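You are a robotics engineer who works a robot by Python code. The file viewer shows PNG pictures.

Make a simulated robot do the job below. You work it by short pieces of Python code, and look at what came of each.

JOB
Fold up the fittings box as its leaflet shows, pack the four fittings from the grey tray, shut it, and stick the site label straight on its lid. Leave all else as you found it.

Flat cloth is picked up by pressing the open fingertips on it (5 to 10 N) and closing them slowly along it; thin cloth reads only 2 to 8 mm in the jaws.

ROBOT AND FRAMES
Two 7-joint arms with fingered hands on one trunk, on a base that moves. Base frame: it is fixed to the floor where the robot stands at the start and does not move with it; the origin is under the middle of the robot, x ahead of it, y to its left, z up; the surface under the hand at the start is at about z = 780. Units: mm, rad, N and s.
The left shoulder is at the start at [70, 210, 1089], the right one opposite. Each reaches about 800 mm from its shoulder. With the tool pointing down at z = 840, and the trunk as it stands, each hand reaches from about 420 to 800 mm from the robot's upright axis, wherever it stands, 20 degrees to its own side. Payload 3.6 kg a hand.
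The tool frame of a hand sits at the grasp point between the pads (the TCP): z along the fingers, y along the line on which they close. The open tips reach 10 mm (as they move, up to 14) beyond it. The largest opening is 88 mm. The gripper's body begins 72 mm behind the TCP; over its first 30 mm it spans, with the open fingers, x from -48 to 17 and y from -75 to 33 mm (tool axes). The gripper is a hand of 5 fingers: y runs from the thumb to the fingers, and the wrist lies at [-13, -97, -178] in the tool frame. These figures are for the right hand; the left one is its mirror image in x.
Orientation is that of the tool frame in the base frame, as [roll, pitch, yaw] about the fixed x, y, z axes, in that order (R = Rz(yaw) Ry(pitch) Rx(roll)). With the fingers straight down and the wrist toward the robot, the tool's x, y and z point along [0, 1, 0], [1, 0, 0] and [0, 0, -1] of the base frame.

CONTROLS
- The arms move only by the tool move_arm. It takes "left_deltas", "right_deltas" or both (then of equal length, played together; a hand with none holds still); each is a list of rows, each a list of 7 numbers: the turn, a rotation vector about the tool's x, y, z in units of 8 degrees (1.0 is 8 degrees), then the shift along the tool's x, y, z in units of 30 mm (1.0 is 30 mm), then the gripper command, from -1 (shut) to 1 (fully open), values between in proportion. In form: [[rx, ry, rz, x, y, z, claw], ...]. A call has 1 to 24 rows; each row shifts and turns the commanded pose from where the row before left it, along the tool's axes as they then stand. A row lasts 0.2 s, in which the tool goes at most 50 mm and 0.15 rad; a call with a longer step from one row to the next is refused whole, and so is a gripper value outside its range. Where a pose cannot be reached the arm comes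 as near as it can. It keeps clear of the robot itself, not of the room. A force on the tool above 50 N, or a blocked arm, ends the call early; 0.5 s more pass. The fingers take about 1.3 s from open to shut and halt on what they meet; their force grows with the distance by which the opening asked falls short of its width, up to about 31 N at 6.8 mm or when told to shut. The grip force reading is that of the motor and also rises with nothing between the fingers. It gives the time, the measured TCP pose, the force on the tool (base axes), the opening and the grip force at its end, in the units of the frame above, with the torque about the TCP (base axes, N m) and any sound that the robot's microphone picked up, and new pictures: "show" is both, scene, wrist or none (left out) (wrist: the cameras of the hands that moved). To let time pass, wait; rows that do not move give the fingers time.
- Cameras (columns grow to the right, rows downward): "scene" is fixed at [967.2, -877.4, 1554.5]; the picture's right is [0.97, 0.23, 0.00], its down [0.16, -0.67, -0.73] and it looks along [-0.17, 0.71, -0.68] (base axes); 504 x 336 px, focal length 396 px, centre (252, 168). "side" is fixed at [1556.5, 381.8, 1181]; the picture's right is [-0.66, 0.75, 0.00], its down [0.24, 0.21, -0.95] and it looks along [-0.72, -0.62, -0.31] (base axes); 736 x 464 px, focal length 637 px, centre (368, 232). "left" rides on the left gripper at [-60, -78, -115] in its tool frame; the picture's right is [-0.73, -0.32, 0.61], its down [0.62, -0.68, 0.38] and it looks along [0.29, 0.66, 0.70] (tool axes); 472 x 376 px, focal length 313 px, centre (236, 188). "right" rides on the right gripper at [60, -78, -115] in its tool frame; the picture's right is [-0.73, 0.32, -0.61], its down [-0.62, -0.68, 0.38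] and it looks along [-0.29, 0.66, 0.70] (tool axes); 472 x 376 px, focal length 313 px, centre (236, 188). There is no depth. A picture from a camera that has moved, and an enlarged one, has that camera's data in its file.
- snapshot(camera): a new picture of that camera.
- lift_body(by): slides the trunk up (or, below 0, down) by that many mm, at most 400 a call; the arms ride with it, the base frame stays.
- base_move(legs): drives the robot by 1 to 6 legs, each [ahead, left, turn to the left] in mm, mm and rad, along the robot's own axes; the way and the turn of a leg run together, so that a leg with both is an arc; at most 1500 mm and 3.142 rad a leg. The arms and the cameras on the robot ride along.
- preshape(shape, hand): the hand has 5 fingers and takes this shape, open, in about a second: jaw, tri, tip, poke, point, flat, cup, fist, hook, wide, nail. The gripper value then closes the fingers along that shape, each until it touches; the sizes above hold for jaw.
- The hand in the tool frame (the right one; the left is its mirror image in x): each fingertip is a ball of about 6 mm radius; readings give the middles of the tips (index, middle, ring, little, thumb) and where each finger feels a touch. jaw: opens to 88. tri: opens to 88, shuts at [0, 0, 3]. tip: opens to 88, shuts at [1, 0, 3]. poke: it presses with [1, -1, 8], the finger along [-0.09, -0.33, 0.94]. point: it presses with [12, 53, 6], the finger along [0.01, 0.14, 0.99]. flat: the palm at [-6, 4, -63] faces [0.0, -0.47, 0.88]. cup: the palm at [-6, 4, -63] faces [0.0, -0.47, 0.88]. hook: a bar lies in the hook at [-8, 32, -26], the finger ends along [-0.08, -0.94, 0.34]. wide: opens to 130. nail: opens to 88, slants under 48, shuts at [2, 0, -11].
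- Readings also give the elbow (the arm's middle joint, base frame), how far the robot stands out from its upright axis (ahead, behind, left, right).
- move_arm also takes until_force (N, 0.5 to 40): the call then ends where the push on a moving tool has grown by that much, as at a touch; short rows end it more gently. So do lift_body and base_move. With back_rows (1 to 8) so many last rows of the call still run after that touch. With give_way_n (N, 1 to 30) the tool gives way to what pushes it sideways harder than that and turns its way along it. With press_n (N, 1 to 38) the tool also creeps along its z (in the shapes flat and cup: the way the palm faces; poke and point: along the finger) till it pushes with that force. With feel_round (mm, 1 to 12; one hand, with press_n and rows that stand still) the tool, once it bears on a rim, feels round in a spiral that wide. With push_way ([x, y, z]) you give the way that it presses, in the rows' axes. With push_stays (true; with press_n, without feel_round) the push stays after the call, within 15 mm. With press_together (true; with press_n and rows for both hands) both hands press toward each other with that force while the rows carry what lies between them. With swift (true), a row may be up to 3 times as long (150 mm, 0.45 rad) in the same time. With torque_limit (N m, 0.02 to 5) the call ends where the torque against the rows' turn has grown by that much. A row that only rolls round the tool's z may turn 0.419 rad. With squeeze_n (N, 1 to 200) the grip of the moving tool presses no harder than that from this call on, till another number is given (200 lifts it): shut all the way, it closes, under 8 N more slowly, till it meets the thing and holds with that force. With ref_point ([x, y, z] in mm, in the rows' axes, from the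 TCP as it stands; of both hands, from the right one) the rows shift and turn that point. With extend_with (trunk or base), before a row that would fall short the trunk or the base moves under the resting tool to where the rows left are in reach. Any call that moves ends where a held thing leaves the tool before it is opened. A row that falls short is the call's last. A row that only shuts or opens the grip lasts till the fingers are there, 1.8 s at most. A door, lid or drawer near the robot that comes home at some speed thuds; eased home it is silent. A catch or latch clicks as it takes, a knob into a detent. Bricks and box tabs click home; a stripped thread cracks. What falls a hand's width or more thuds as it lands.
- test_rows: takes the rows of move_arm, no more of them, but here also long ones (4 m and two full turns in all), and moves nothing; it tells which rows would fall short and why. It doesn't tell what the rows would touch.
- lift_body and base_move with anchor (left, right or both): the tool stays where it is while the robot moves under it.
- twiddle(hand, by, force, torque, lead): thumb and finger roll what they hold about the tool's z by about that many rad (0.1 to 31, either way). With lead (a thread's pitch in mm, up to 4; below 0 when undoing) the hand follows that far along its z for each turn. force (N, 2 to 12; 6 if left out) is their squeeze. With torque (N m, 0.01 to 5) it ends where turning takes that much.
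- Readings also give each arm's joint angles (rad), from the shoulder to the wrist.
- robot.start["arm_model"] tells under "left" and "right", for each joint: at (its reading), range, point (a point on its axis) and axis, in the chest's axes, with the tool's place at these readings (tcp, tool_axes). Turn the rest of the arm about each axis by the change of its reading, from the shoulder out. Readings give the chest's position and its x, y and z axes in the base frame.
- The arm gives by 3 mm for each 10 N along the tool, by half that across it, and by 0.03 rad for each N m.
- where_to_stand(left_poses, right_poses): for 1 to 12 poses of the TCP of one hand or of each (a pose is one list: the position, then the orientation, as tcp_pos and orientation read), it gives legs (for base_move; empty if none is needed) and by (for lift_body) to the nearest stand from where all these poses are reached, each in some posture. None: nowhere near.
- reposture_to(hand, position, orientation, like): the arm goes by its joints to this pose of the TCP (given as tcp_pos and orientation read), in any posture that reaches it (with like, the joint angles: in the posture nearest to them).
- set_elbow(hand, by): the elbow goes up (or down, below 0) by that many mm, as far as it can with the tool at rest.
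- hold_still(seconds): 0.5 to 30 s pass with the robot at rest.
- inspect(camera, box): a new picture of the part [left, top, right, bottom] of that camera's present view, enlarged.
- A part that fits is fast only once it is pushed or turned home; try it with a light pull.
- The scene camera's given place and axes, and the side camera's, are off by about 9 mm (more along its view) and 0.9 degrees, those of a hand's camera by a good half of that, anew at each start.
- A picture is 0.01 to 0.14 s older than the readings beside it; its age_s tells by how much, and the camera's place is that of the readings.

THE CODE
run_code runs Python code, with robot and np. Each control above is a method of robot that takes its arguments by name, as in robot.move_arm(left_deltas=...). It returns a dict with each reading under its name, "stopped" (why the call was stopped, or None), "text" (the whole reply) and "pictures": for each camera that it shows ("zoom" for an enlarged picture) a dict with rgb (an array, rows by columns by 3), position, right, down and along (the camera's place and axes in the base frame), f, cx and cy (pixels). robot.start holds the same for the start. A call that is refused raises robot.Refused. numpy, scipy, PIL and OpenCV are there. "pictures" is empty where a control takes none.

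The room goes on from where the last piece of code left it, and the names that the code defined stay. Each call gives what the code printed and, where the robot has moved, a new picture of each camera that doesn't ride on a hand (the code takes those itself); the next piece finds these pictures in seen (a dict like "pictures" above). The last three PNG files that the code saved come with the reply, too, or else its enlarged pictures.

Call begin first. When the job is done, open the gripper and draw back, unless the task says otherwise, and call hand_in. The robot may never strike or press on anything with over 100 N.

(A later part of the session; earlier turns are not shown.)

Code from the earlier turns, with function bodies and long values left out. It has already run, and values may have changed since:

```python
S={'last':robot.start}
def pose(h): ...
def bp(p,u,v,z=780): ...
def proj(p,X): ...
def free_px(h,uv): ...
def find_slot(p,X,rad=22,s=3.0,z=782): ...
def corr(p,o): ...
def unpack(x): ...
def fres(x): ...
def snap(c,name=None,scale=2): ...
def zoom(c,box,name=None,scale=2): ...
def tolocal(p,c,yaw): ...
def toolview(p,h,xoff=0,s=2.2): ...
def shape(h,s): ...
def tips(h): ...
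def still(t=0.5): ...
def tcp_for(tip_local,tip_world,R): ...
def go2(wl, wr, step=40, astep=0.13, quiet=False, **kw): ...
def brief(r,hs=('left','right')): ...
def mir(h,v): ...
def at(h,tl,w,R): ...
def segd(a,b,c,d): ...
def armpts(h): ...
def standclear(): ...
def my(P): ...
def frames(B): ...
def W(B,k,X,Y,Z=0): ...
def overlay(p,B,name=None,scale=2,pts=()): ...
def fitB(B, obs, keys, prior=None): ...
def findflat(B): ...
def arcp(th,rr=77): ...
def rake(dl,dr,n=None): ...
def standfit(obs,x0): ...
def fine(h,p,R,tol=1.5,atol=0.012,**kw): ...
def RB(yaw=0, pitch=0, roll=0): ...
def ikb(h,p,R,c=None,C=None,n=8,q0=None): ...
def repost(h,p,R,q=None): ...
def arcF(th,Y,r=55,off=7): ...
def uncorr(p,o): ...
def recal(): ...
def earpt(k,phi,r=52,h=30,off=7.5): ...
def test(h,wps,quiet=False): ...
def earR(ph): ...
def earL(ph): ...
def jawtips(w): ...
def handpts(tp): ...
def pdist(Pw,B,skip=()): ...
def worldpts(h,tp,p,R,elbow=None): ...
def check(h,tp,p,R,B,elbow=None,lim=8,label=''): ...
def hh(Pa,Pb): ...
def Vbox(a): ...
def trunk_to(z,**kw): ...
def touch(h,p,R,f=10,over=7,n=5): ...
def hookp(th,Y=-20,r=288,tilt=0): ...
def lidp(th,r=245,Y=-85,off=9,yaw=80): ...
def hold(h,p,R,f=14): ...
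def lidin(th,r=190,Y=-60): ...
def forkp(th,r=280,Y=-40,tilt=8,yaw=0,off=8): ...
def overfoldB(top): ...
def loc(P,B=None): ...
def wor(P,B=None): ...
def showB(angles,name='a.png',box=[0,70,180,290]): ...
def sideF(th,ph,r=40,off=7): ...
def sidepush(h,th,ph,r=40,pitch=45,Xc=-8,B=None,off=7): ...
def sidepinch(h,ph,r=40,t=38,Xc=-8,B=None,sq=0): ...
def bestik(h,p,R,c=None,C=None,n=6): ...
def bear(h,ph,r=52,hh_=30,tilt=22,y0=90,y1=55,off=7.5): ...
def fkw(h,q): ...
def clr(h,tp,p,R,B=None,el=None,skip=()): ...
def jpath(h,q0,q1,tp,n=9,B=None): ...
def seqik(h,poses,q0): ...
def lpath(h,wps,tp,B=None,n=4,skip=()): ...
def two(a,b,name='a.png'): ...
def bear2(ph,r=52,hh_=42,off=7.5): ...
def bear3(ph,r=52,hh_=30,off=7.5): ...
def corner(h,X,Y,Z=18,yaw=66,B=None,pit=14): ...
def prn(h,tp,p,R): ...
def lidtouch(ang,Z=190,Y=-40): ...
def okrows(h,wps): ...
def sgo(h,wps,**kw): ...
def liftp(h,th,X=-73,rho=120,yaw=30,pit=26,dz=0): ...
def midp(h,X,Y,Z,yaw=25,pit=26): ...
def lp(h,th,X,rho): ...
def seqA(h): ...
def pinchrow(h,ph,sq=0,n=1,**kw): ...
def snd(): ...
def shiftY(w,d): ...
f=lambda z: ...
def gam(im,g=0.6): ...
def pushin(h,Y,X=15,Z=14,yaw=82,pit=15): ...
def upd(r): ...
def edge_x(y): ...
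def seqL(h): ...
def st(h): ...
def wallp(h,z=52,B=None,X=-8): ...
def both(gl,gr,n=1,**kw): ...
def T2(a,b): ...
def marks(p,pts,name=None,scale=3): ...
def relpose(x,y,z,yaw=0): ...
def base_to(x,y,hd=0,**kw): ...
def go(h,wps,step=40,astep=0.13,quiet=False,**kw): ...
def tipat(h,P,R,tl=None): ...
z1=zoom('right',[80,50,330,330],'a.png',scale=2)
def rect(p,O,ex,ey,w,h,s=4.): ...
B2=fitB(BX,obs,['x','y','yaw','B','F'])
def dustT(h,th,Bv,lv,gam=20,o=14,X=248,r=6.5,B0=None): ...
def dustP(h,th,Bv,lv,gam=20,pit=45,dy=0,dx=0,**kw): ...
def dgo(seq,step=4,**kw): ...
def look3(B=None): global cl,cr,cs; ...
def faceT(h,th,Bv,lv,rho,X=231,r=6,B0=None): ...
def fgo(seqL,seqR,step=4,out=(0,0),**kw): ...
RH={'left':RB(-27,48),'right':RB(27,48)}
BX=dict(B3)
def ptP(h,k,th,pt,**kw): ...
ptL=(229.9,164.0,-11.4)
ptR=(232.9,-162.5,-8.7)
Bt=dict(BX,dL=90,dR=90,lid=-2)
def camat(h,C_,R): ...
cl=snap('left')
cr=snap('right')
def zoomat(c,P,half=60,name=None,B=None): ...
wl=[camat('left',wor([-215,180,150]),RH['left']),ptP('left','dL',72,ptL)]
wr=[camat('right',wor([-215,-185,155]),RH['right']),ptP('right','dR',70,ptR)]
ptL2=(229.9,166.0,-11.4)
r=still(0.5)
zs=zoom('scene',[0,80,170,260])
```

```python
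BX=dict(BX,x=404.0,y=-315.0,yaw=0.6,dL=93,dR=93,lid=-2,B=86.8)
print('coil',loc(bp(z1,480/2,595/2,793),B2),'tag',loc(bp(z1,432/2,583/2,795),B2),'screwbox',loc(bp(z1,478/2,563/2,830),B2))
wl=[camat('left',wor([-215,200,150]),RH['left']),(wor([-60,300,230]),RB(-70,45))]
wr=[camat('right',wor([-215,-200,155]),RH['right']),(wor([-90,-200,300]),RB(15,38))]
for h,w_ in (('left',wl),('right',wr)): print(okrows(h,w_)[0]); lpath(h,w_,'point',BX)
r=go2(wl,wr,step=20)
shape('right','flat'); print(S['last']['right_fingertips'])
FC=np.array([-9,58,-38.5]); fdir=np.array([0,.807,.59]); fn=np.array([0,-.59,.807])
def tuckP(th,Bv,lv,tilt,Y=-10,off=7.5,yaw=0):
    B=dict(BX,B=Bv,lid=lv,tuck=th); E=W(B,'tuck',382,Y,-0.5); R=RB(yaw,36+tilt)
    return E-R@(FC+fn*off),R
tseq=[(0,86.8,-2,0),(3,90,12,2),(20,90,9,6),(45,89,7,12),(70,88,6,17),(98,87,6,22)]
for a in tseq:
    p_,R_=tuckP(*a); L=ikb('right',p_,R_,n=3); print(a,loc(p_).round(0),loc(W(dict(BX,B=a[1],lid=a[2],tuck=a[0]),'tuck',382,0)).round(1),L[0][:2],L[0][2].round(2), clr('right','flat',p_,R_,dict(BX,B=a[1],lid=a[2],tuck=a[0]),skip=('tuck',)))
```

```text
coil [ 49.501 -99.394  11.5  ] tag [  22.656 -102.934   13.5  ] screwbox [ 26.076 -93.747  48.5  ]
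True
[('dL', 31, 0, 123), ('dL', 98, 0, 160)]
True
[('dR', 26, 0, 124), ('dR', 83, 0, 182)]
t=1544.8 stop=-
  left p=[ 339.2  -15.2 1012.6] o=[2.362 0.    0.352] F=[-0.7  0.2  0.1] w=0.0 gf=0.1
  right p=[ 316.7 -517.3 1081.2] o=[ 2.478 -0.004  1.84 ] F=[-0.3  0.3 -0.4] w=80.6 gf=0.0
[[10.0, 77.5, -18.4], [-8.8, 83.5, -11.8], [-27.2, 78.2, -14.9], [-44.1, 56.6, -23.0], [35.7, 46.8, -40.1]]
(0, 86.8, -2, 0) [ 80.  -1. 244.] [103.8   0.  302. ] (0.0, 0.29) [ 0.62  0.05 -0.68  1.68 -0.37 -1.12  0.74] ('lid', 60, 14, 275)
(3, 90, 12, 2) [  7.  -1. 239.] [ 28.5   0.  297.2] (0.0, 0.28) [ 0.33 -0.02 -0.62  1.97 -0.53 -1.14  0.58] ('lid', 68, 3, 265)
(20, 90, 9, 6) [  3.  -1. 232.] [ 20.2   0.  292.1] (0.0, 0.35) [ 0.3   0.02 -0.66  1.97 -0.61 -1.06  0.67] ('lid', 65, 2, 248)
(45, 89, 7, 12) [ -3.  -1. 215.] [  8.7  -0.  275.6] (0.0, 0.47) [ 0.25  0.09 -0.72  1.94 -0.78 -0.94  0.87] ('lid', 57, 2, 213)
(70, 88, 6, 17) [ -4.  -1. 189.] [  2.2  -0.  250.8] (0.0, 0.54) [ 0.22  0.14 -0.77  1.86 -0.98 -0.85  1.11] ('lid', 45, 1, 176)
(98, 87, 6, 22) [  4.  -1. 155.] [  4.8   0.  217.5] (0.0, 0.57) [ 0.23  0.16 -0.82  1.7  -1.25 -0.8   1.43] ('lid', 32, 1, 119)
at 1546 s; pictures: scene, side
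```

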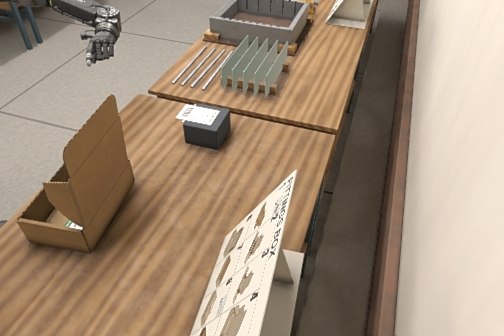

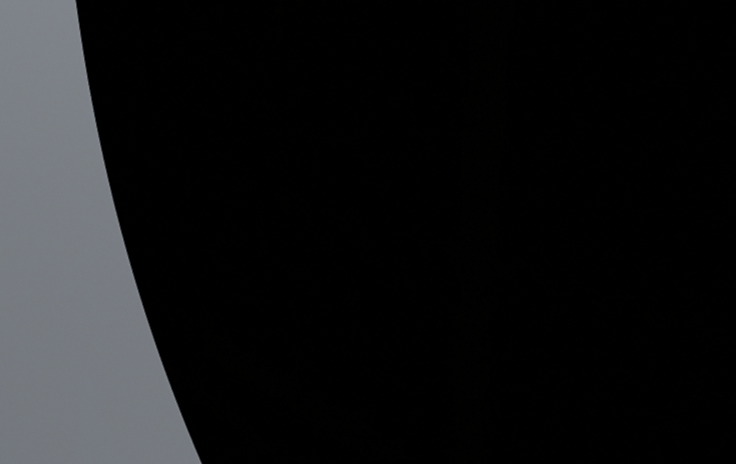

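```python
p_,R_=tuckP(0,86.8,-2,0)
wr=[(wor([-20,-20,290]),R_),(p_+[0,0,22],R_)]
lpath('right',wr,'flat',BX)
r=sgo('right',wr,step=25)
r=still(0.5); print(r['right_fingertips']); print([loc(t).round(0) for t in tips('right')])
look3(BX); zs=zoom('scene',[0,40,190,260]); overlay(zs,BX,'c.png')
```

```text
[('tuck', 74, 1, 321), ('tuck', 19, 4, 297)]
t=1549.7 stop=-
  right p=[ 484.7 -315.1 1048.2] o=[2.515 0.    1.583] F=[-0.2  0.4  0.7] w=0.1 gf=0.1
[[10.3, 82.3, -21.1], [-8.8, 89.3, -17.2], [-26.8, 82.1, -19.0], [-46.2, 64.1, -31.7], [34.0, 47.2, -39.2]]
[array([134.,  10., 331.]), array([142.,  -9., 332.]), array([135., -27., 329.]), array([113., -46., 329.]), array([ 95.,  34., 325.])]
at 1550 s; pictures: scene, side, a.png, b.png, c.png
```

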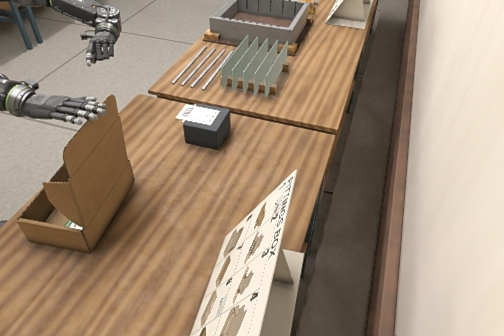

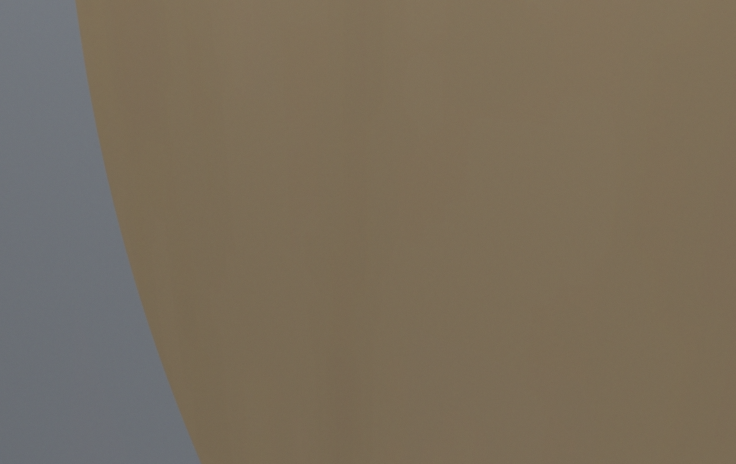

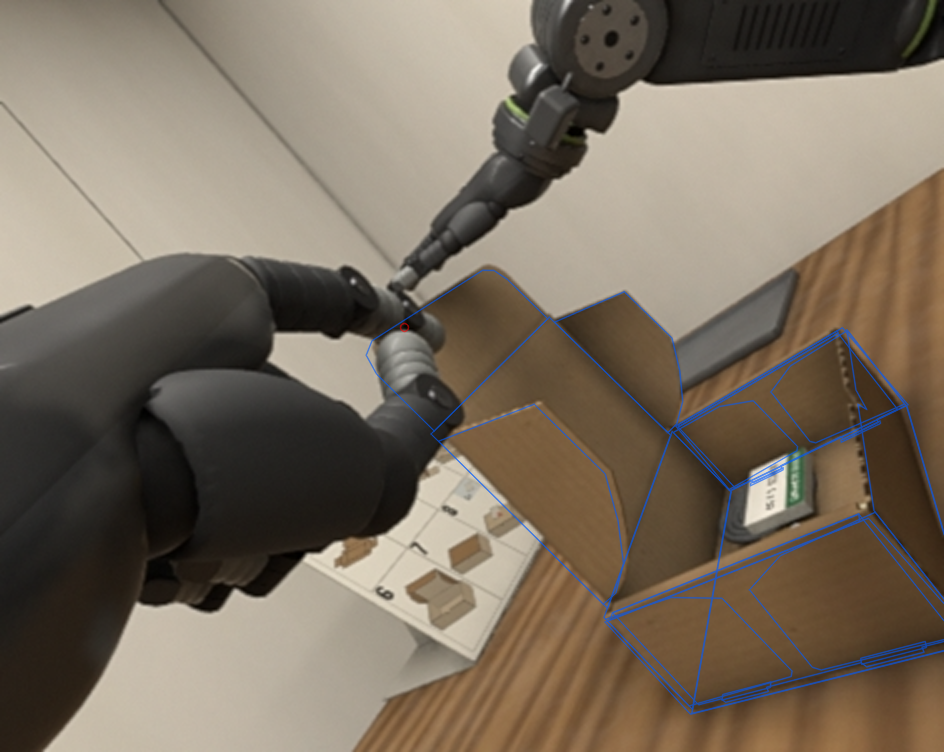

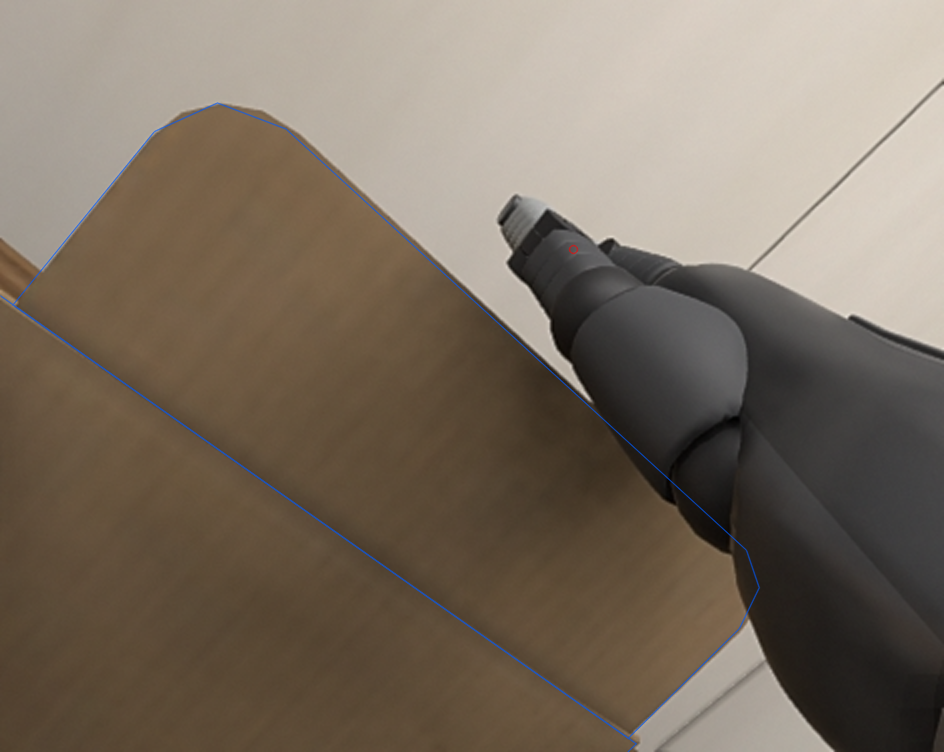

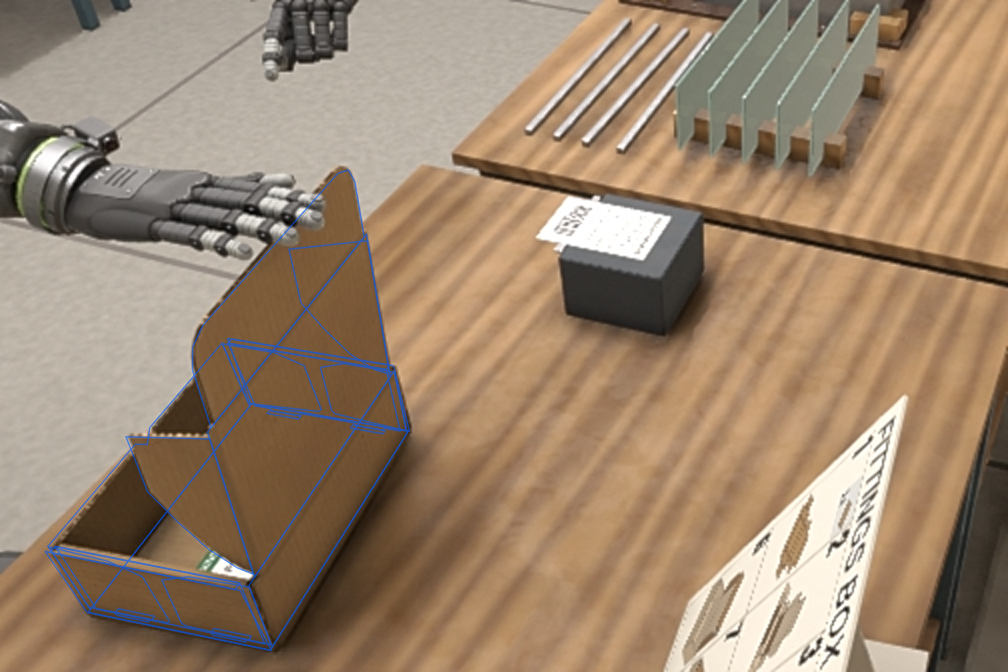

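```python
FC=np.array([-9,58,-38.5])+fdir*6
p_,R_=tuckP(0,86.8,-2,0)
r=go('right',[(p_+[0,0,10],R_)],step=6)
r=go('right',[(p_+[0,0,-6],R_)],step=2,until_force=2.5)
p1,_=pose('right'); dz0=p1-p_; print('offset',dz0,S['last'].get('right_touch'))
seq=[(0,89,1,0),(0,90,6,0),(1,91,10,1),(3,91,13,2)]
wr=[(tuckP(*a)[0]+[0,0,dz0[2]],tuckP(*a)[1]) for a in seq]
r=go('right',wr,step=6,press_n=4)
r=still(0.5); print(r['right_mean force'],r.get('right_touch'),pose('right')[0]-wr[-1][0])
Bt=dict(BX,B=91,lid=13,tuck=3)
look3(Bt); zs=zoom('scene',[0,40,190,260]); overlay(zs,Bt,'c.png')
```

```text
t=1551.3 stop=-
  right p=[ 478.4 -315.1 1033.1] o=[ 2.513 -0.001  1.584] F=[-0.1 -0.2  0.7] w=0.1 gf=0.1
t=1553.2 stop=stopped in row 7 (right hand): the force on the tool changed by as much as was asked; the commanded pose now l
  right p=[ 476.9 -315.6 1025.4] o=[2.507 0.002 1.584] F=[-1.3 -0.3  2.1] w=0.1 gf=0.0 touch=[[10.0, 56.6, -32.7], None, None, [-46.1, 57.5, -31.3], None]
offset [-1.099 -0.375 -0.282] [[10.0, 56.6, -32.7], None, None, [-46.1, 57.5, -31.3], None]
t=1557.0 stop=-
  right p=[ 397.6 -316.8 1015.6] o=[2.48  0.006 1.571] F=[-0.5 -1.7  4. ] w=80.7 gf=0.1 touch=[None, None, None, [-45.6, 59.2, -31.6], None]
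[0.28, -1.69, 3.48] [None, None, None, [-46.2, 57.5, -32.2], None] [ 1.36  -0.313 -2.309]
at 1558 s; pictures: scene, side, a.png, b.png, c.png
```

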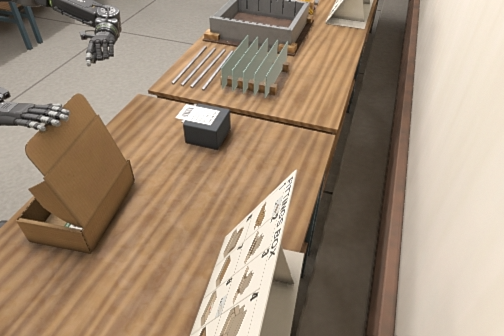

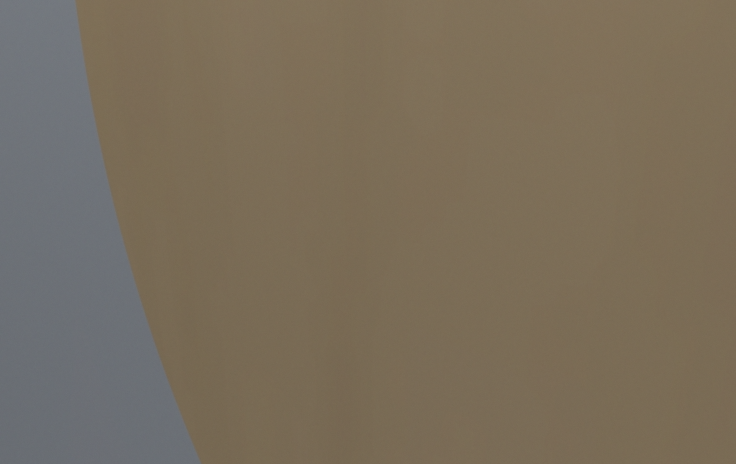

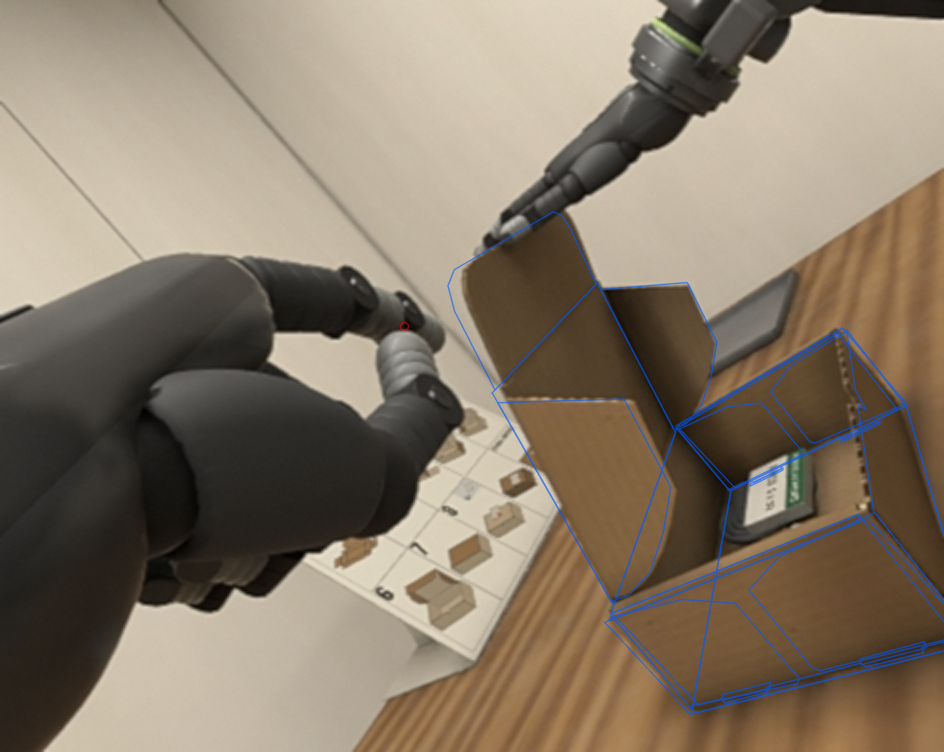

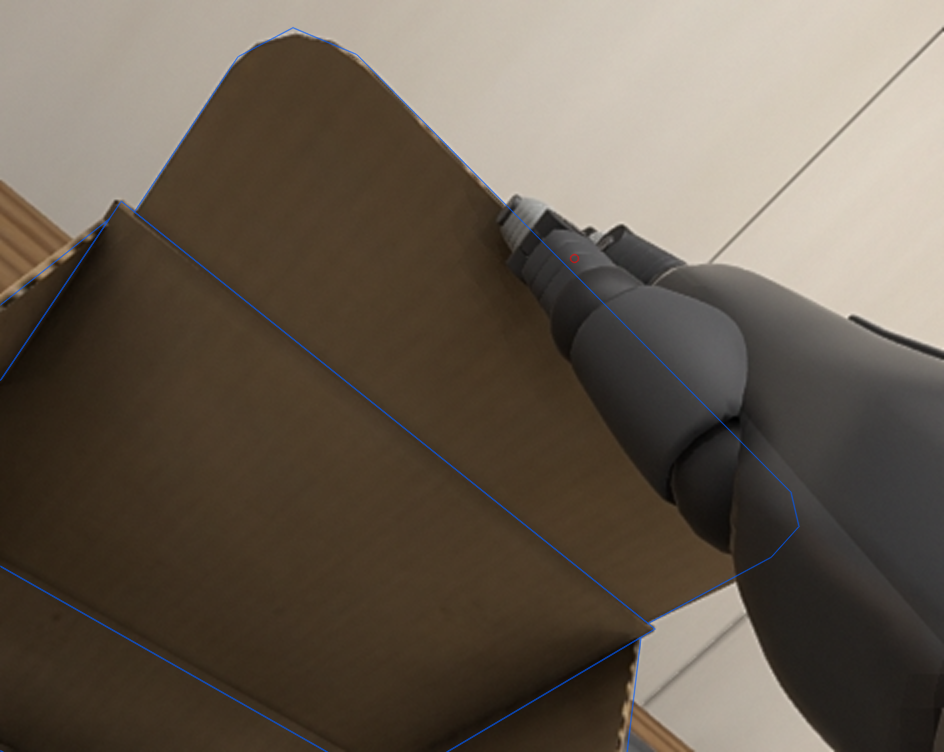

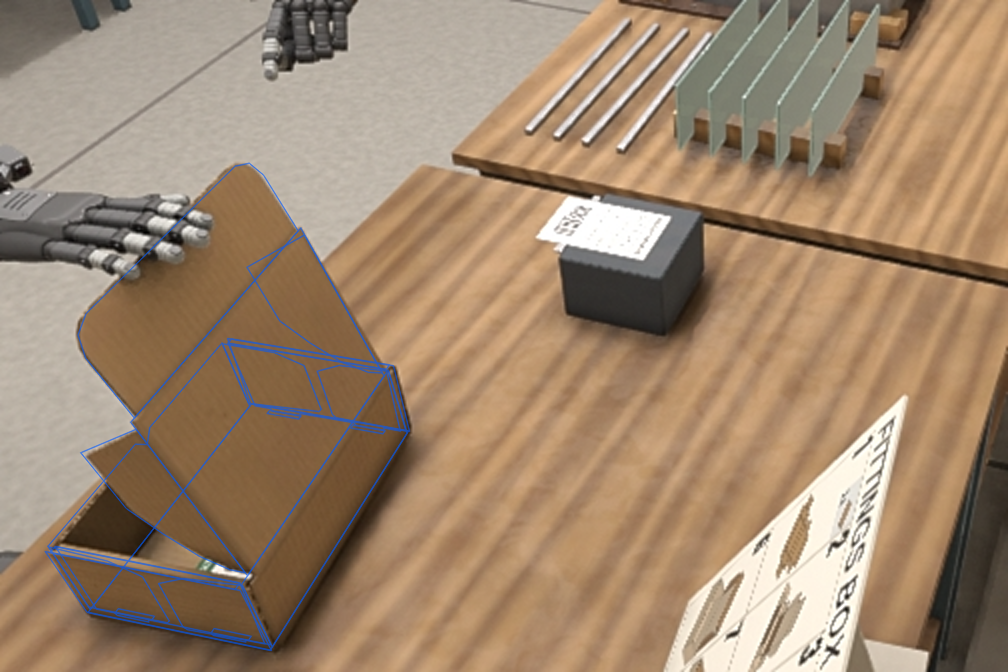

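```python
def tgo(seq,dz=-2,step=3):
    wr=[(tuckP(*a)[0]+[0,0,dz],tuckP(*a)[1]) for a in seq]
    r=go('right',wr,step=step,astep=0.04,until_force=22)
    r=still(0.5); print(r['right_mean force'],r.get('right_touch'),pose('right')[0]-wr[-1][0])
    a=seq[-1]; Bt=dict(BX,B=a[1],lid=a[2],tuck=a[0])
    global zs
    look3(Bt); zs=zoom('scene',[0,40,190,260]); overlay(zs,Bt,'c.png')
tgo([(12,91,12,4),(22,90,11,7),(35,90,9,10)],dz=-3)
```

```text
t=1559.8 stop=-
  right p=[ 388.1 -315.7 1002.3] o=[ 2.327 -0.001  1.587] F=[-3.5 -0.1 12.4] w=0.0 gf=0.1 touch=[[10.2, 56.3, -36.4], None, None, [-45.5, 57.0, -34.8], None]
[-4.22, -0.77, 13.36] [[8.7, 56.4, -34.9], None, None, [-45.0, 55.4, -33.8], None] [-2.126  1.148  5.518]
at 1560 s; pictures: scene, side, a.png, b.png, c.png
```

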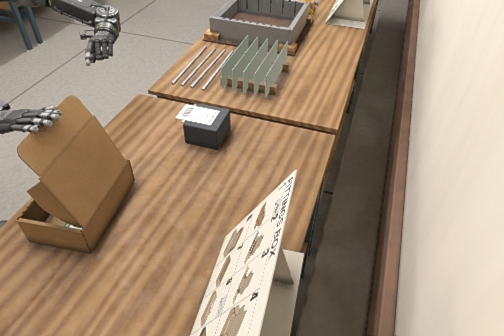

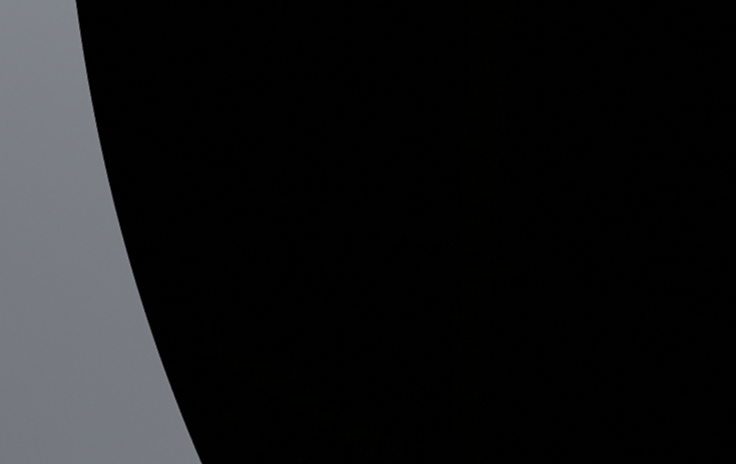

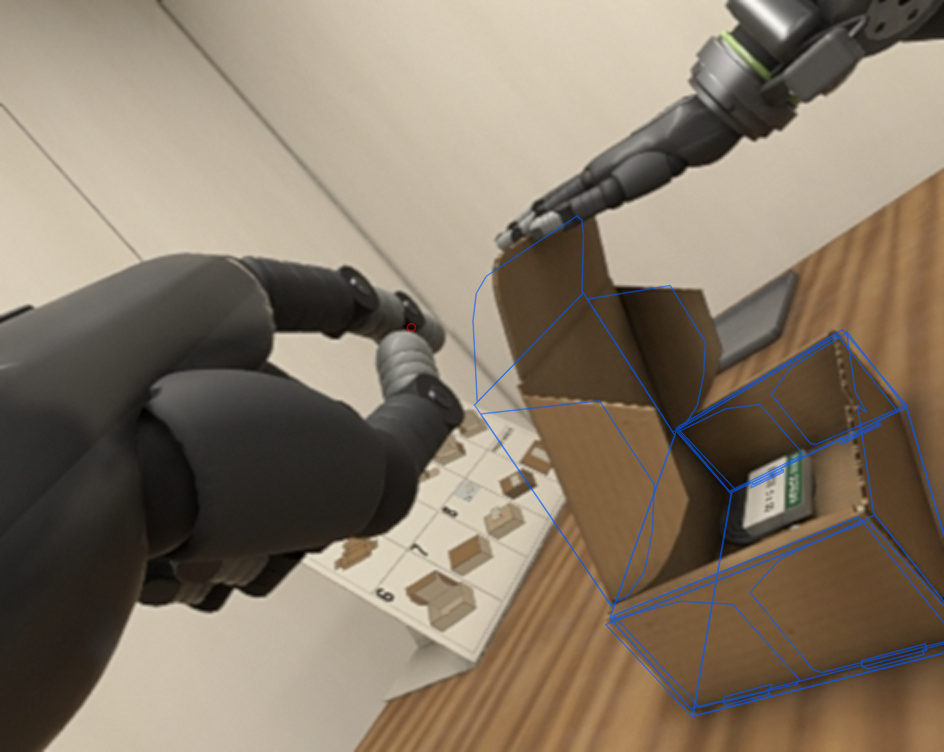

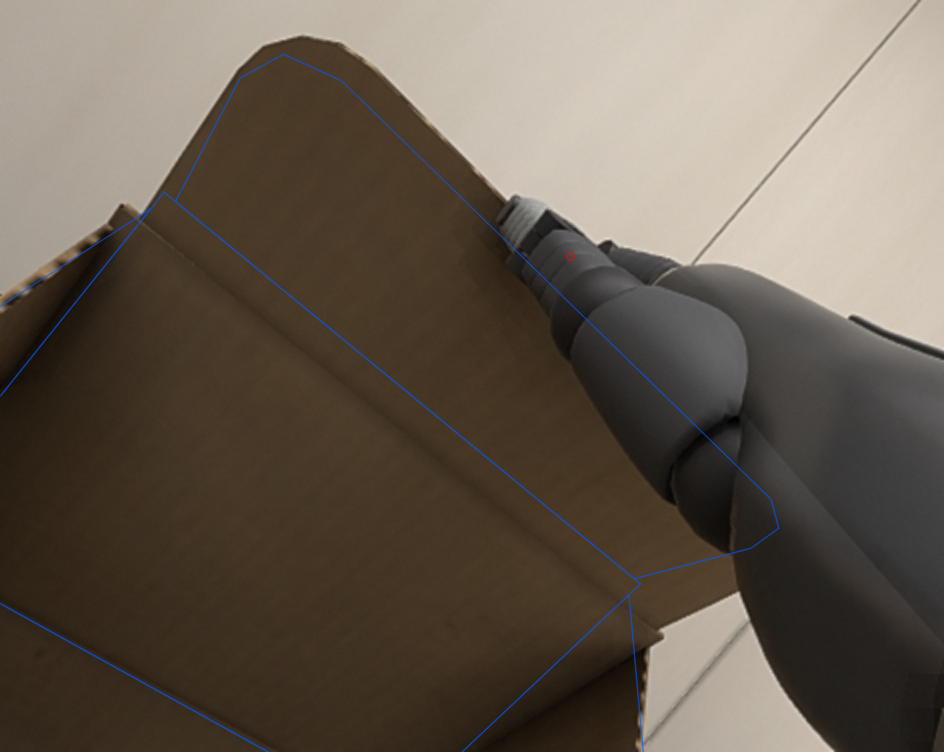

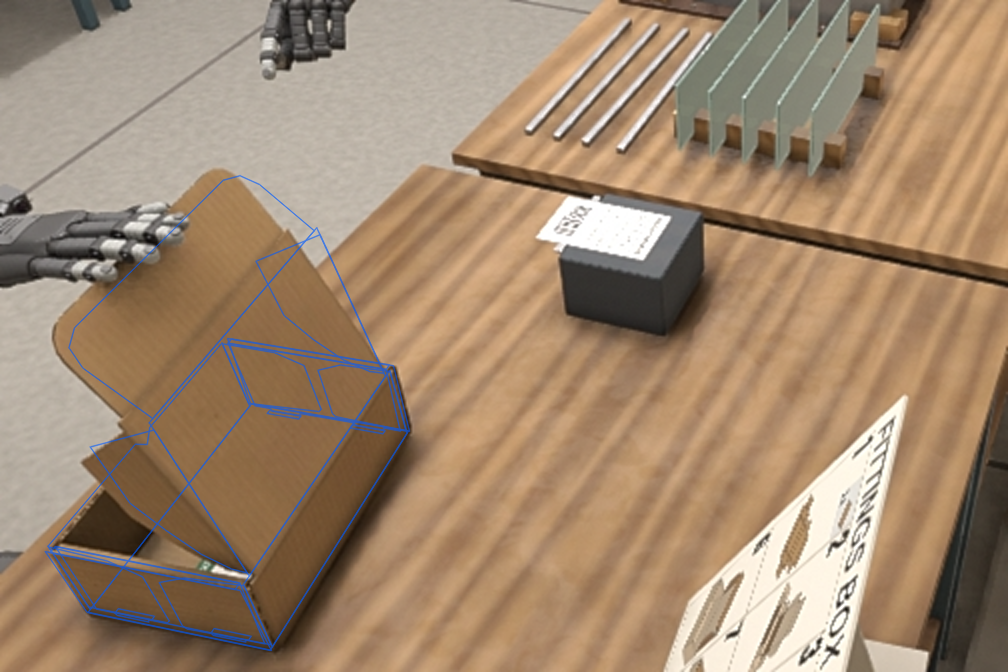

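```python
obs=[(cl,'lid',(310.5,112),(520/2,388/2)),(zs,'lid',(310.5,-112),(119/2,424/2)),(zs,'lid',(310.5,112),(290/2,230/2)),(cr,'lid',(310.5,112),(123/2,204/2)),(cr,'lid',(310.5,-112),(663/2,635/2)),(cr,'tuck',(382,88),(345/2,45/2)),(cr,'tuck',(362,108),(240/2,70/2))]
B3=fitB(dict(BX,B=90,lid=18,tuck=10),obs,['lid','tuck'])
overlay(zs,B3,'c.png');overlay(cl,B3,'a.png')
```

```text
{'lid': 19.5, 'tuck': 11.3} res mm [-4.7  1.  -2.4 -0.5 -2.4 -0.  -0.5 -0.7  0.3  0.   1.6  1.5 -2.1 -3.4]
at 1560 s; pictures: c.png, a.png
```

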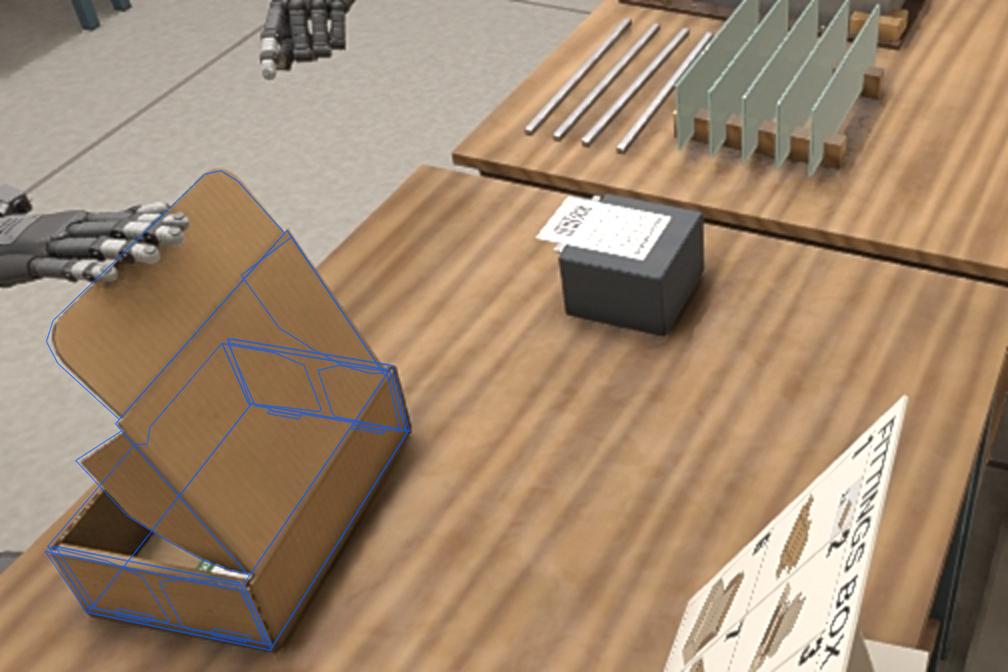

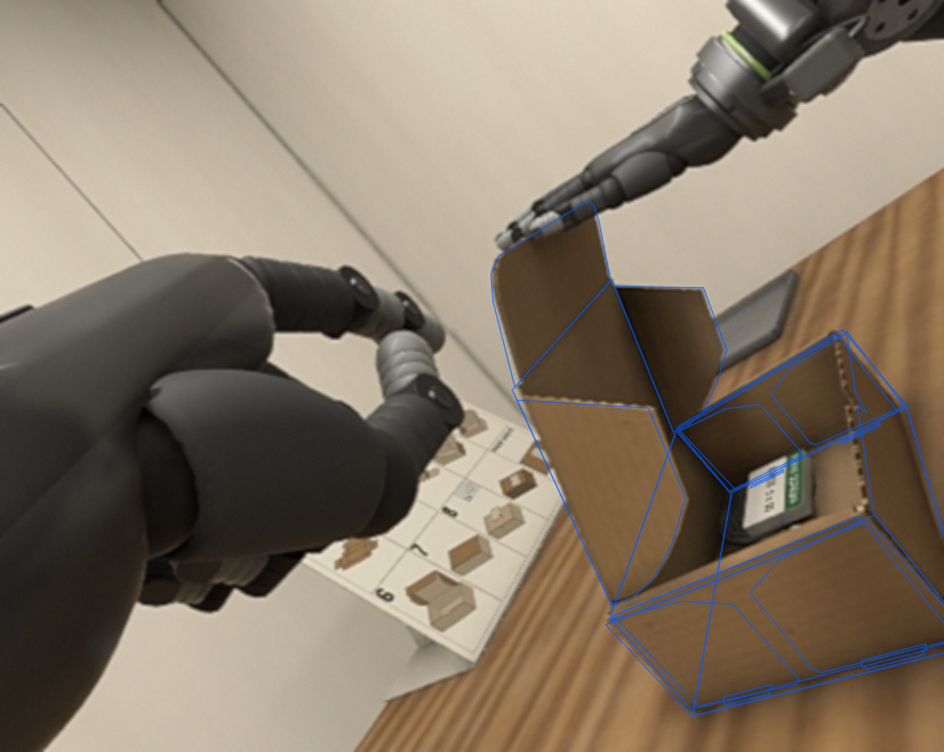

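```python
tgo([(45,90,7,13),(55,89.5,6,15),(70,89,5,18)],dz=-3,step=2.5)
```

```text
t=1564.5 stop=-
  right p=[ 394.3 -316.2  961.1] o=[ 2.218 -0.005  1.584] F=[-1.5 -1.   3. ] w=0.0 gf=0.1 touch=[None, None, None, [-45.2, 53.1, -35.4], None]
[-1.23, -0.31, 2.68] [None, None, None, [-45.2, 52.0, -34.9], [33.4, 50.8, -34.5]] [ 0.121  0.104 -4.75 ]
at 1565 s; pictures: scene, side, a.png, b.png, c.png
```

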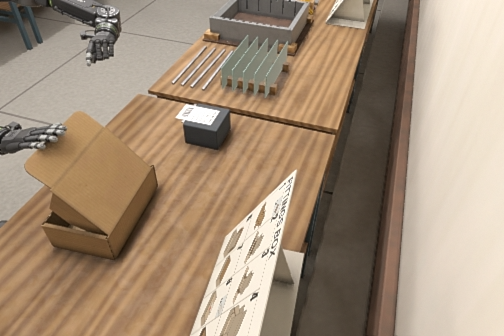

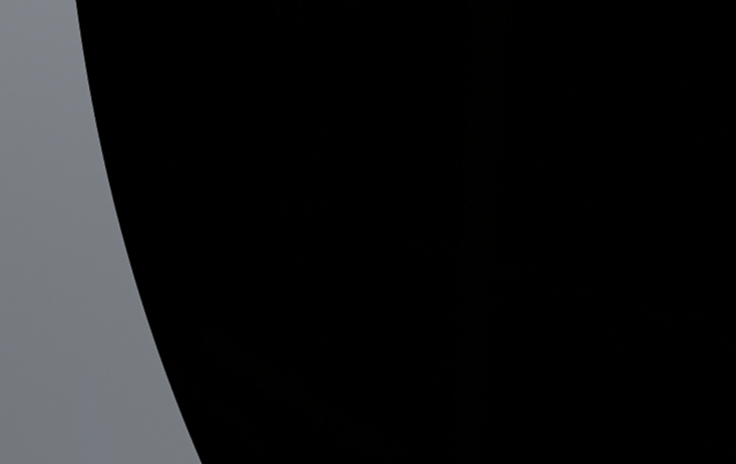

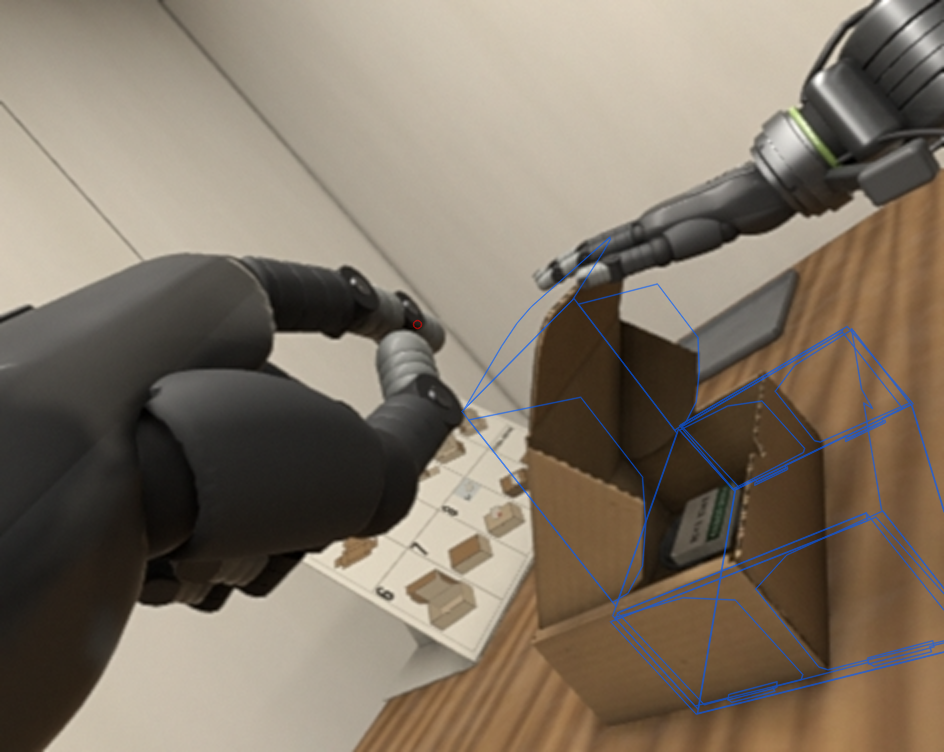

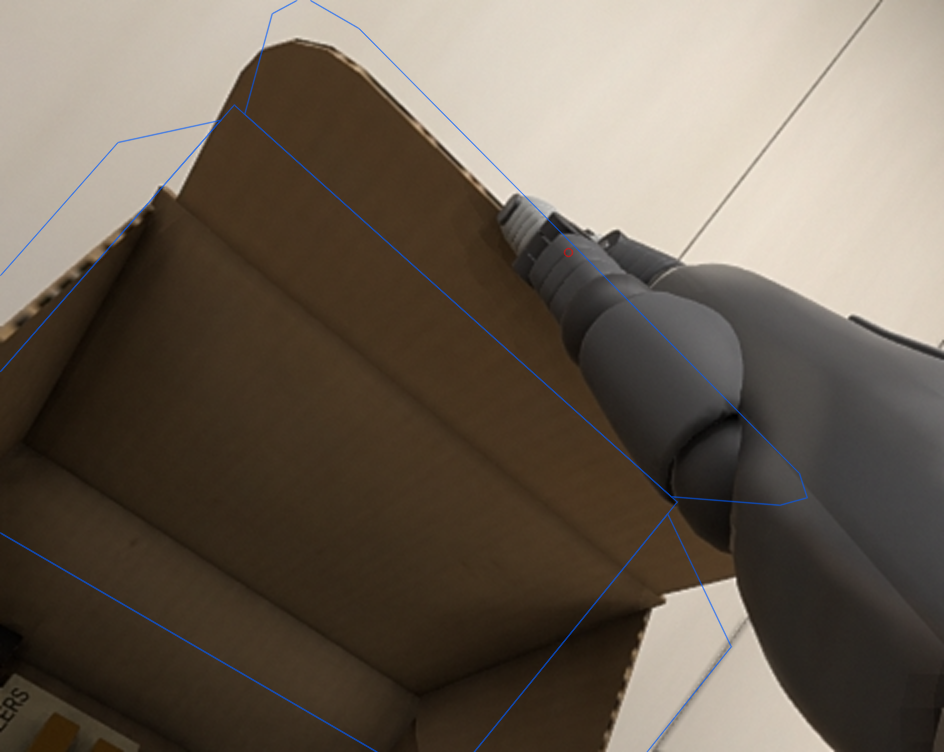

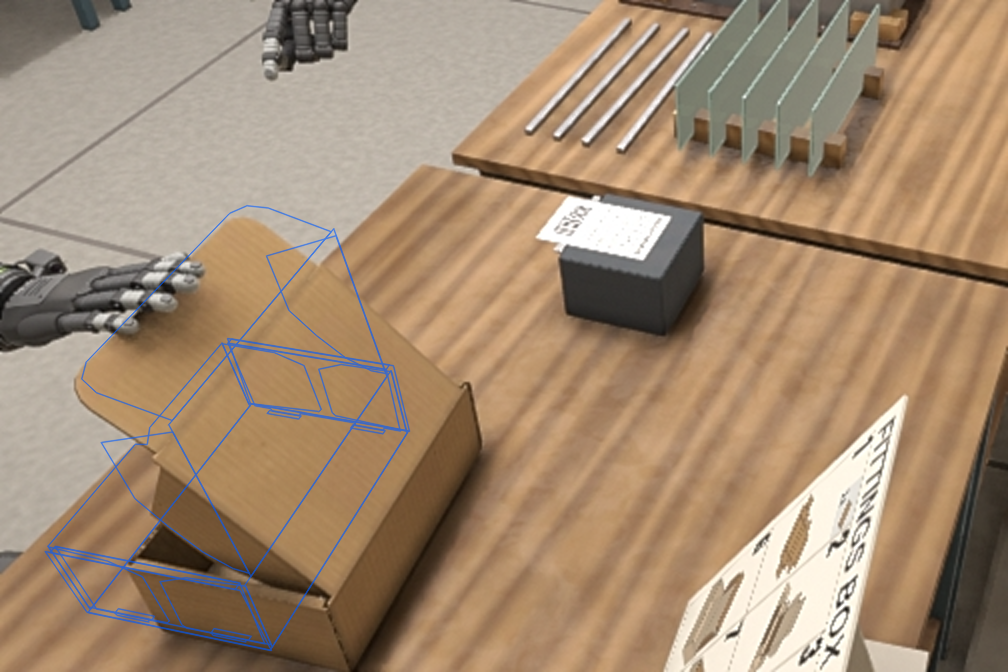

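```python
obs=[(zs,'base',(80,123),(481/2,450/2)),(zs,'B',(156.5,-120),(328/2,604/2)),(zs,'B',(156.5,120),(469/2,384/2)),(zs,'lid',(310.5,-112),(155/2,455/2)),(zs,'SR',(-80,-201),(130/2,563/2)),(zs,'base',(-80,-124),(163/2,630/2)),
(cl,'lid',(310.5,112),(527/2,440/2)),(cl,'SL',(-80,201),(735/2,563/2)),(cl,'base',(-80,124),(828/2,668/2)),(cl,'SL',(80,201),(535/2,640/2)),(cl,'base',(80,124),(608/2,724/2)),
(cr,'lid',(310.5,112),(161/2,187/2)),(cr,'lid',(310.5,-112),(665/2,600/2)),(cr,'tuck',(382,88),(335/2,48/2))]
B3=fitB(dict(BX,x=478,B=90,lid=42,tuck=10),obs,['x','y','yaw','B','lid','tuck'])
overlay(zs,B3,'c.png');overlay(cl,B3,'a.png');overlay(cr,B3,'b.png')
p_,R_=pose('right'); print(R_.T@(W(B3,'tuck',382,-10)-p_))
```

```text
{'x': 474.6, 'y': -318.0, 'yaw': -0.5, 'B': 89.8, 'lid': 40.7, 'tuck': 8.2} res mm [ 0.5 -2.  -1.5  2.2 -3.   2.5 -0.7  4.2 -3.7  5.  -1.1  0.9 -2.3  0.1  0.3  3.3  2.6  5.  -2.3  5.   0.1  4.4 -1.7  0.  -1.5 -0.4  1.6  2.5]
[-11.114  53.34  -33.163]
at 1565 s; pictures: c.png, a.png, b.png
```

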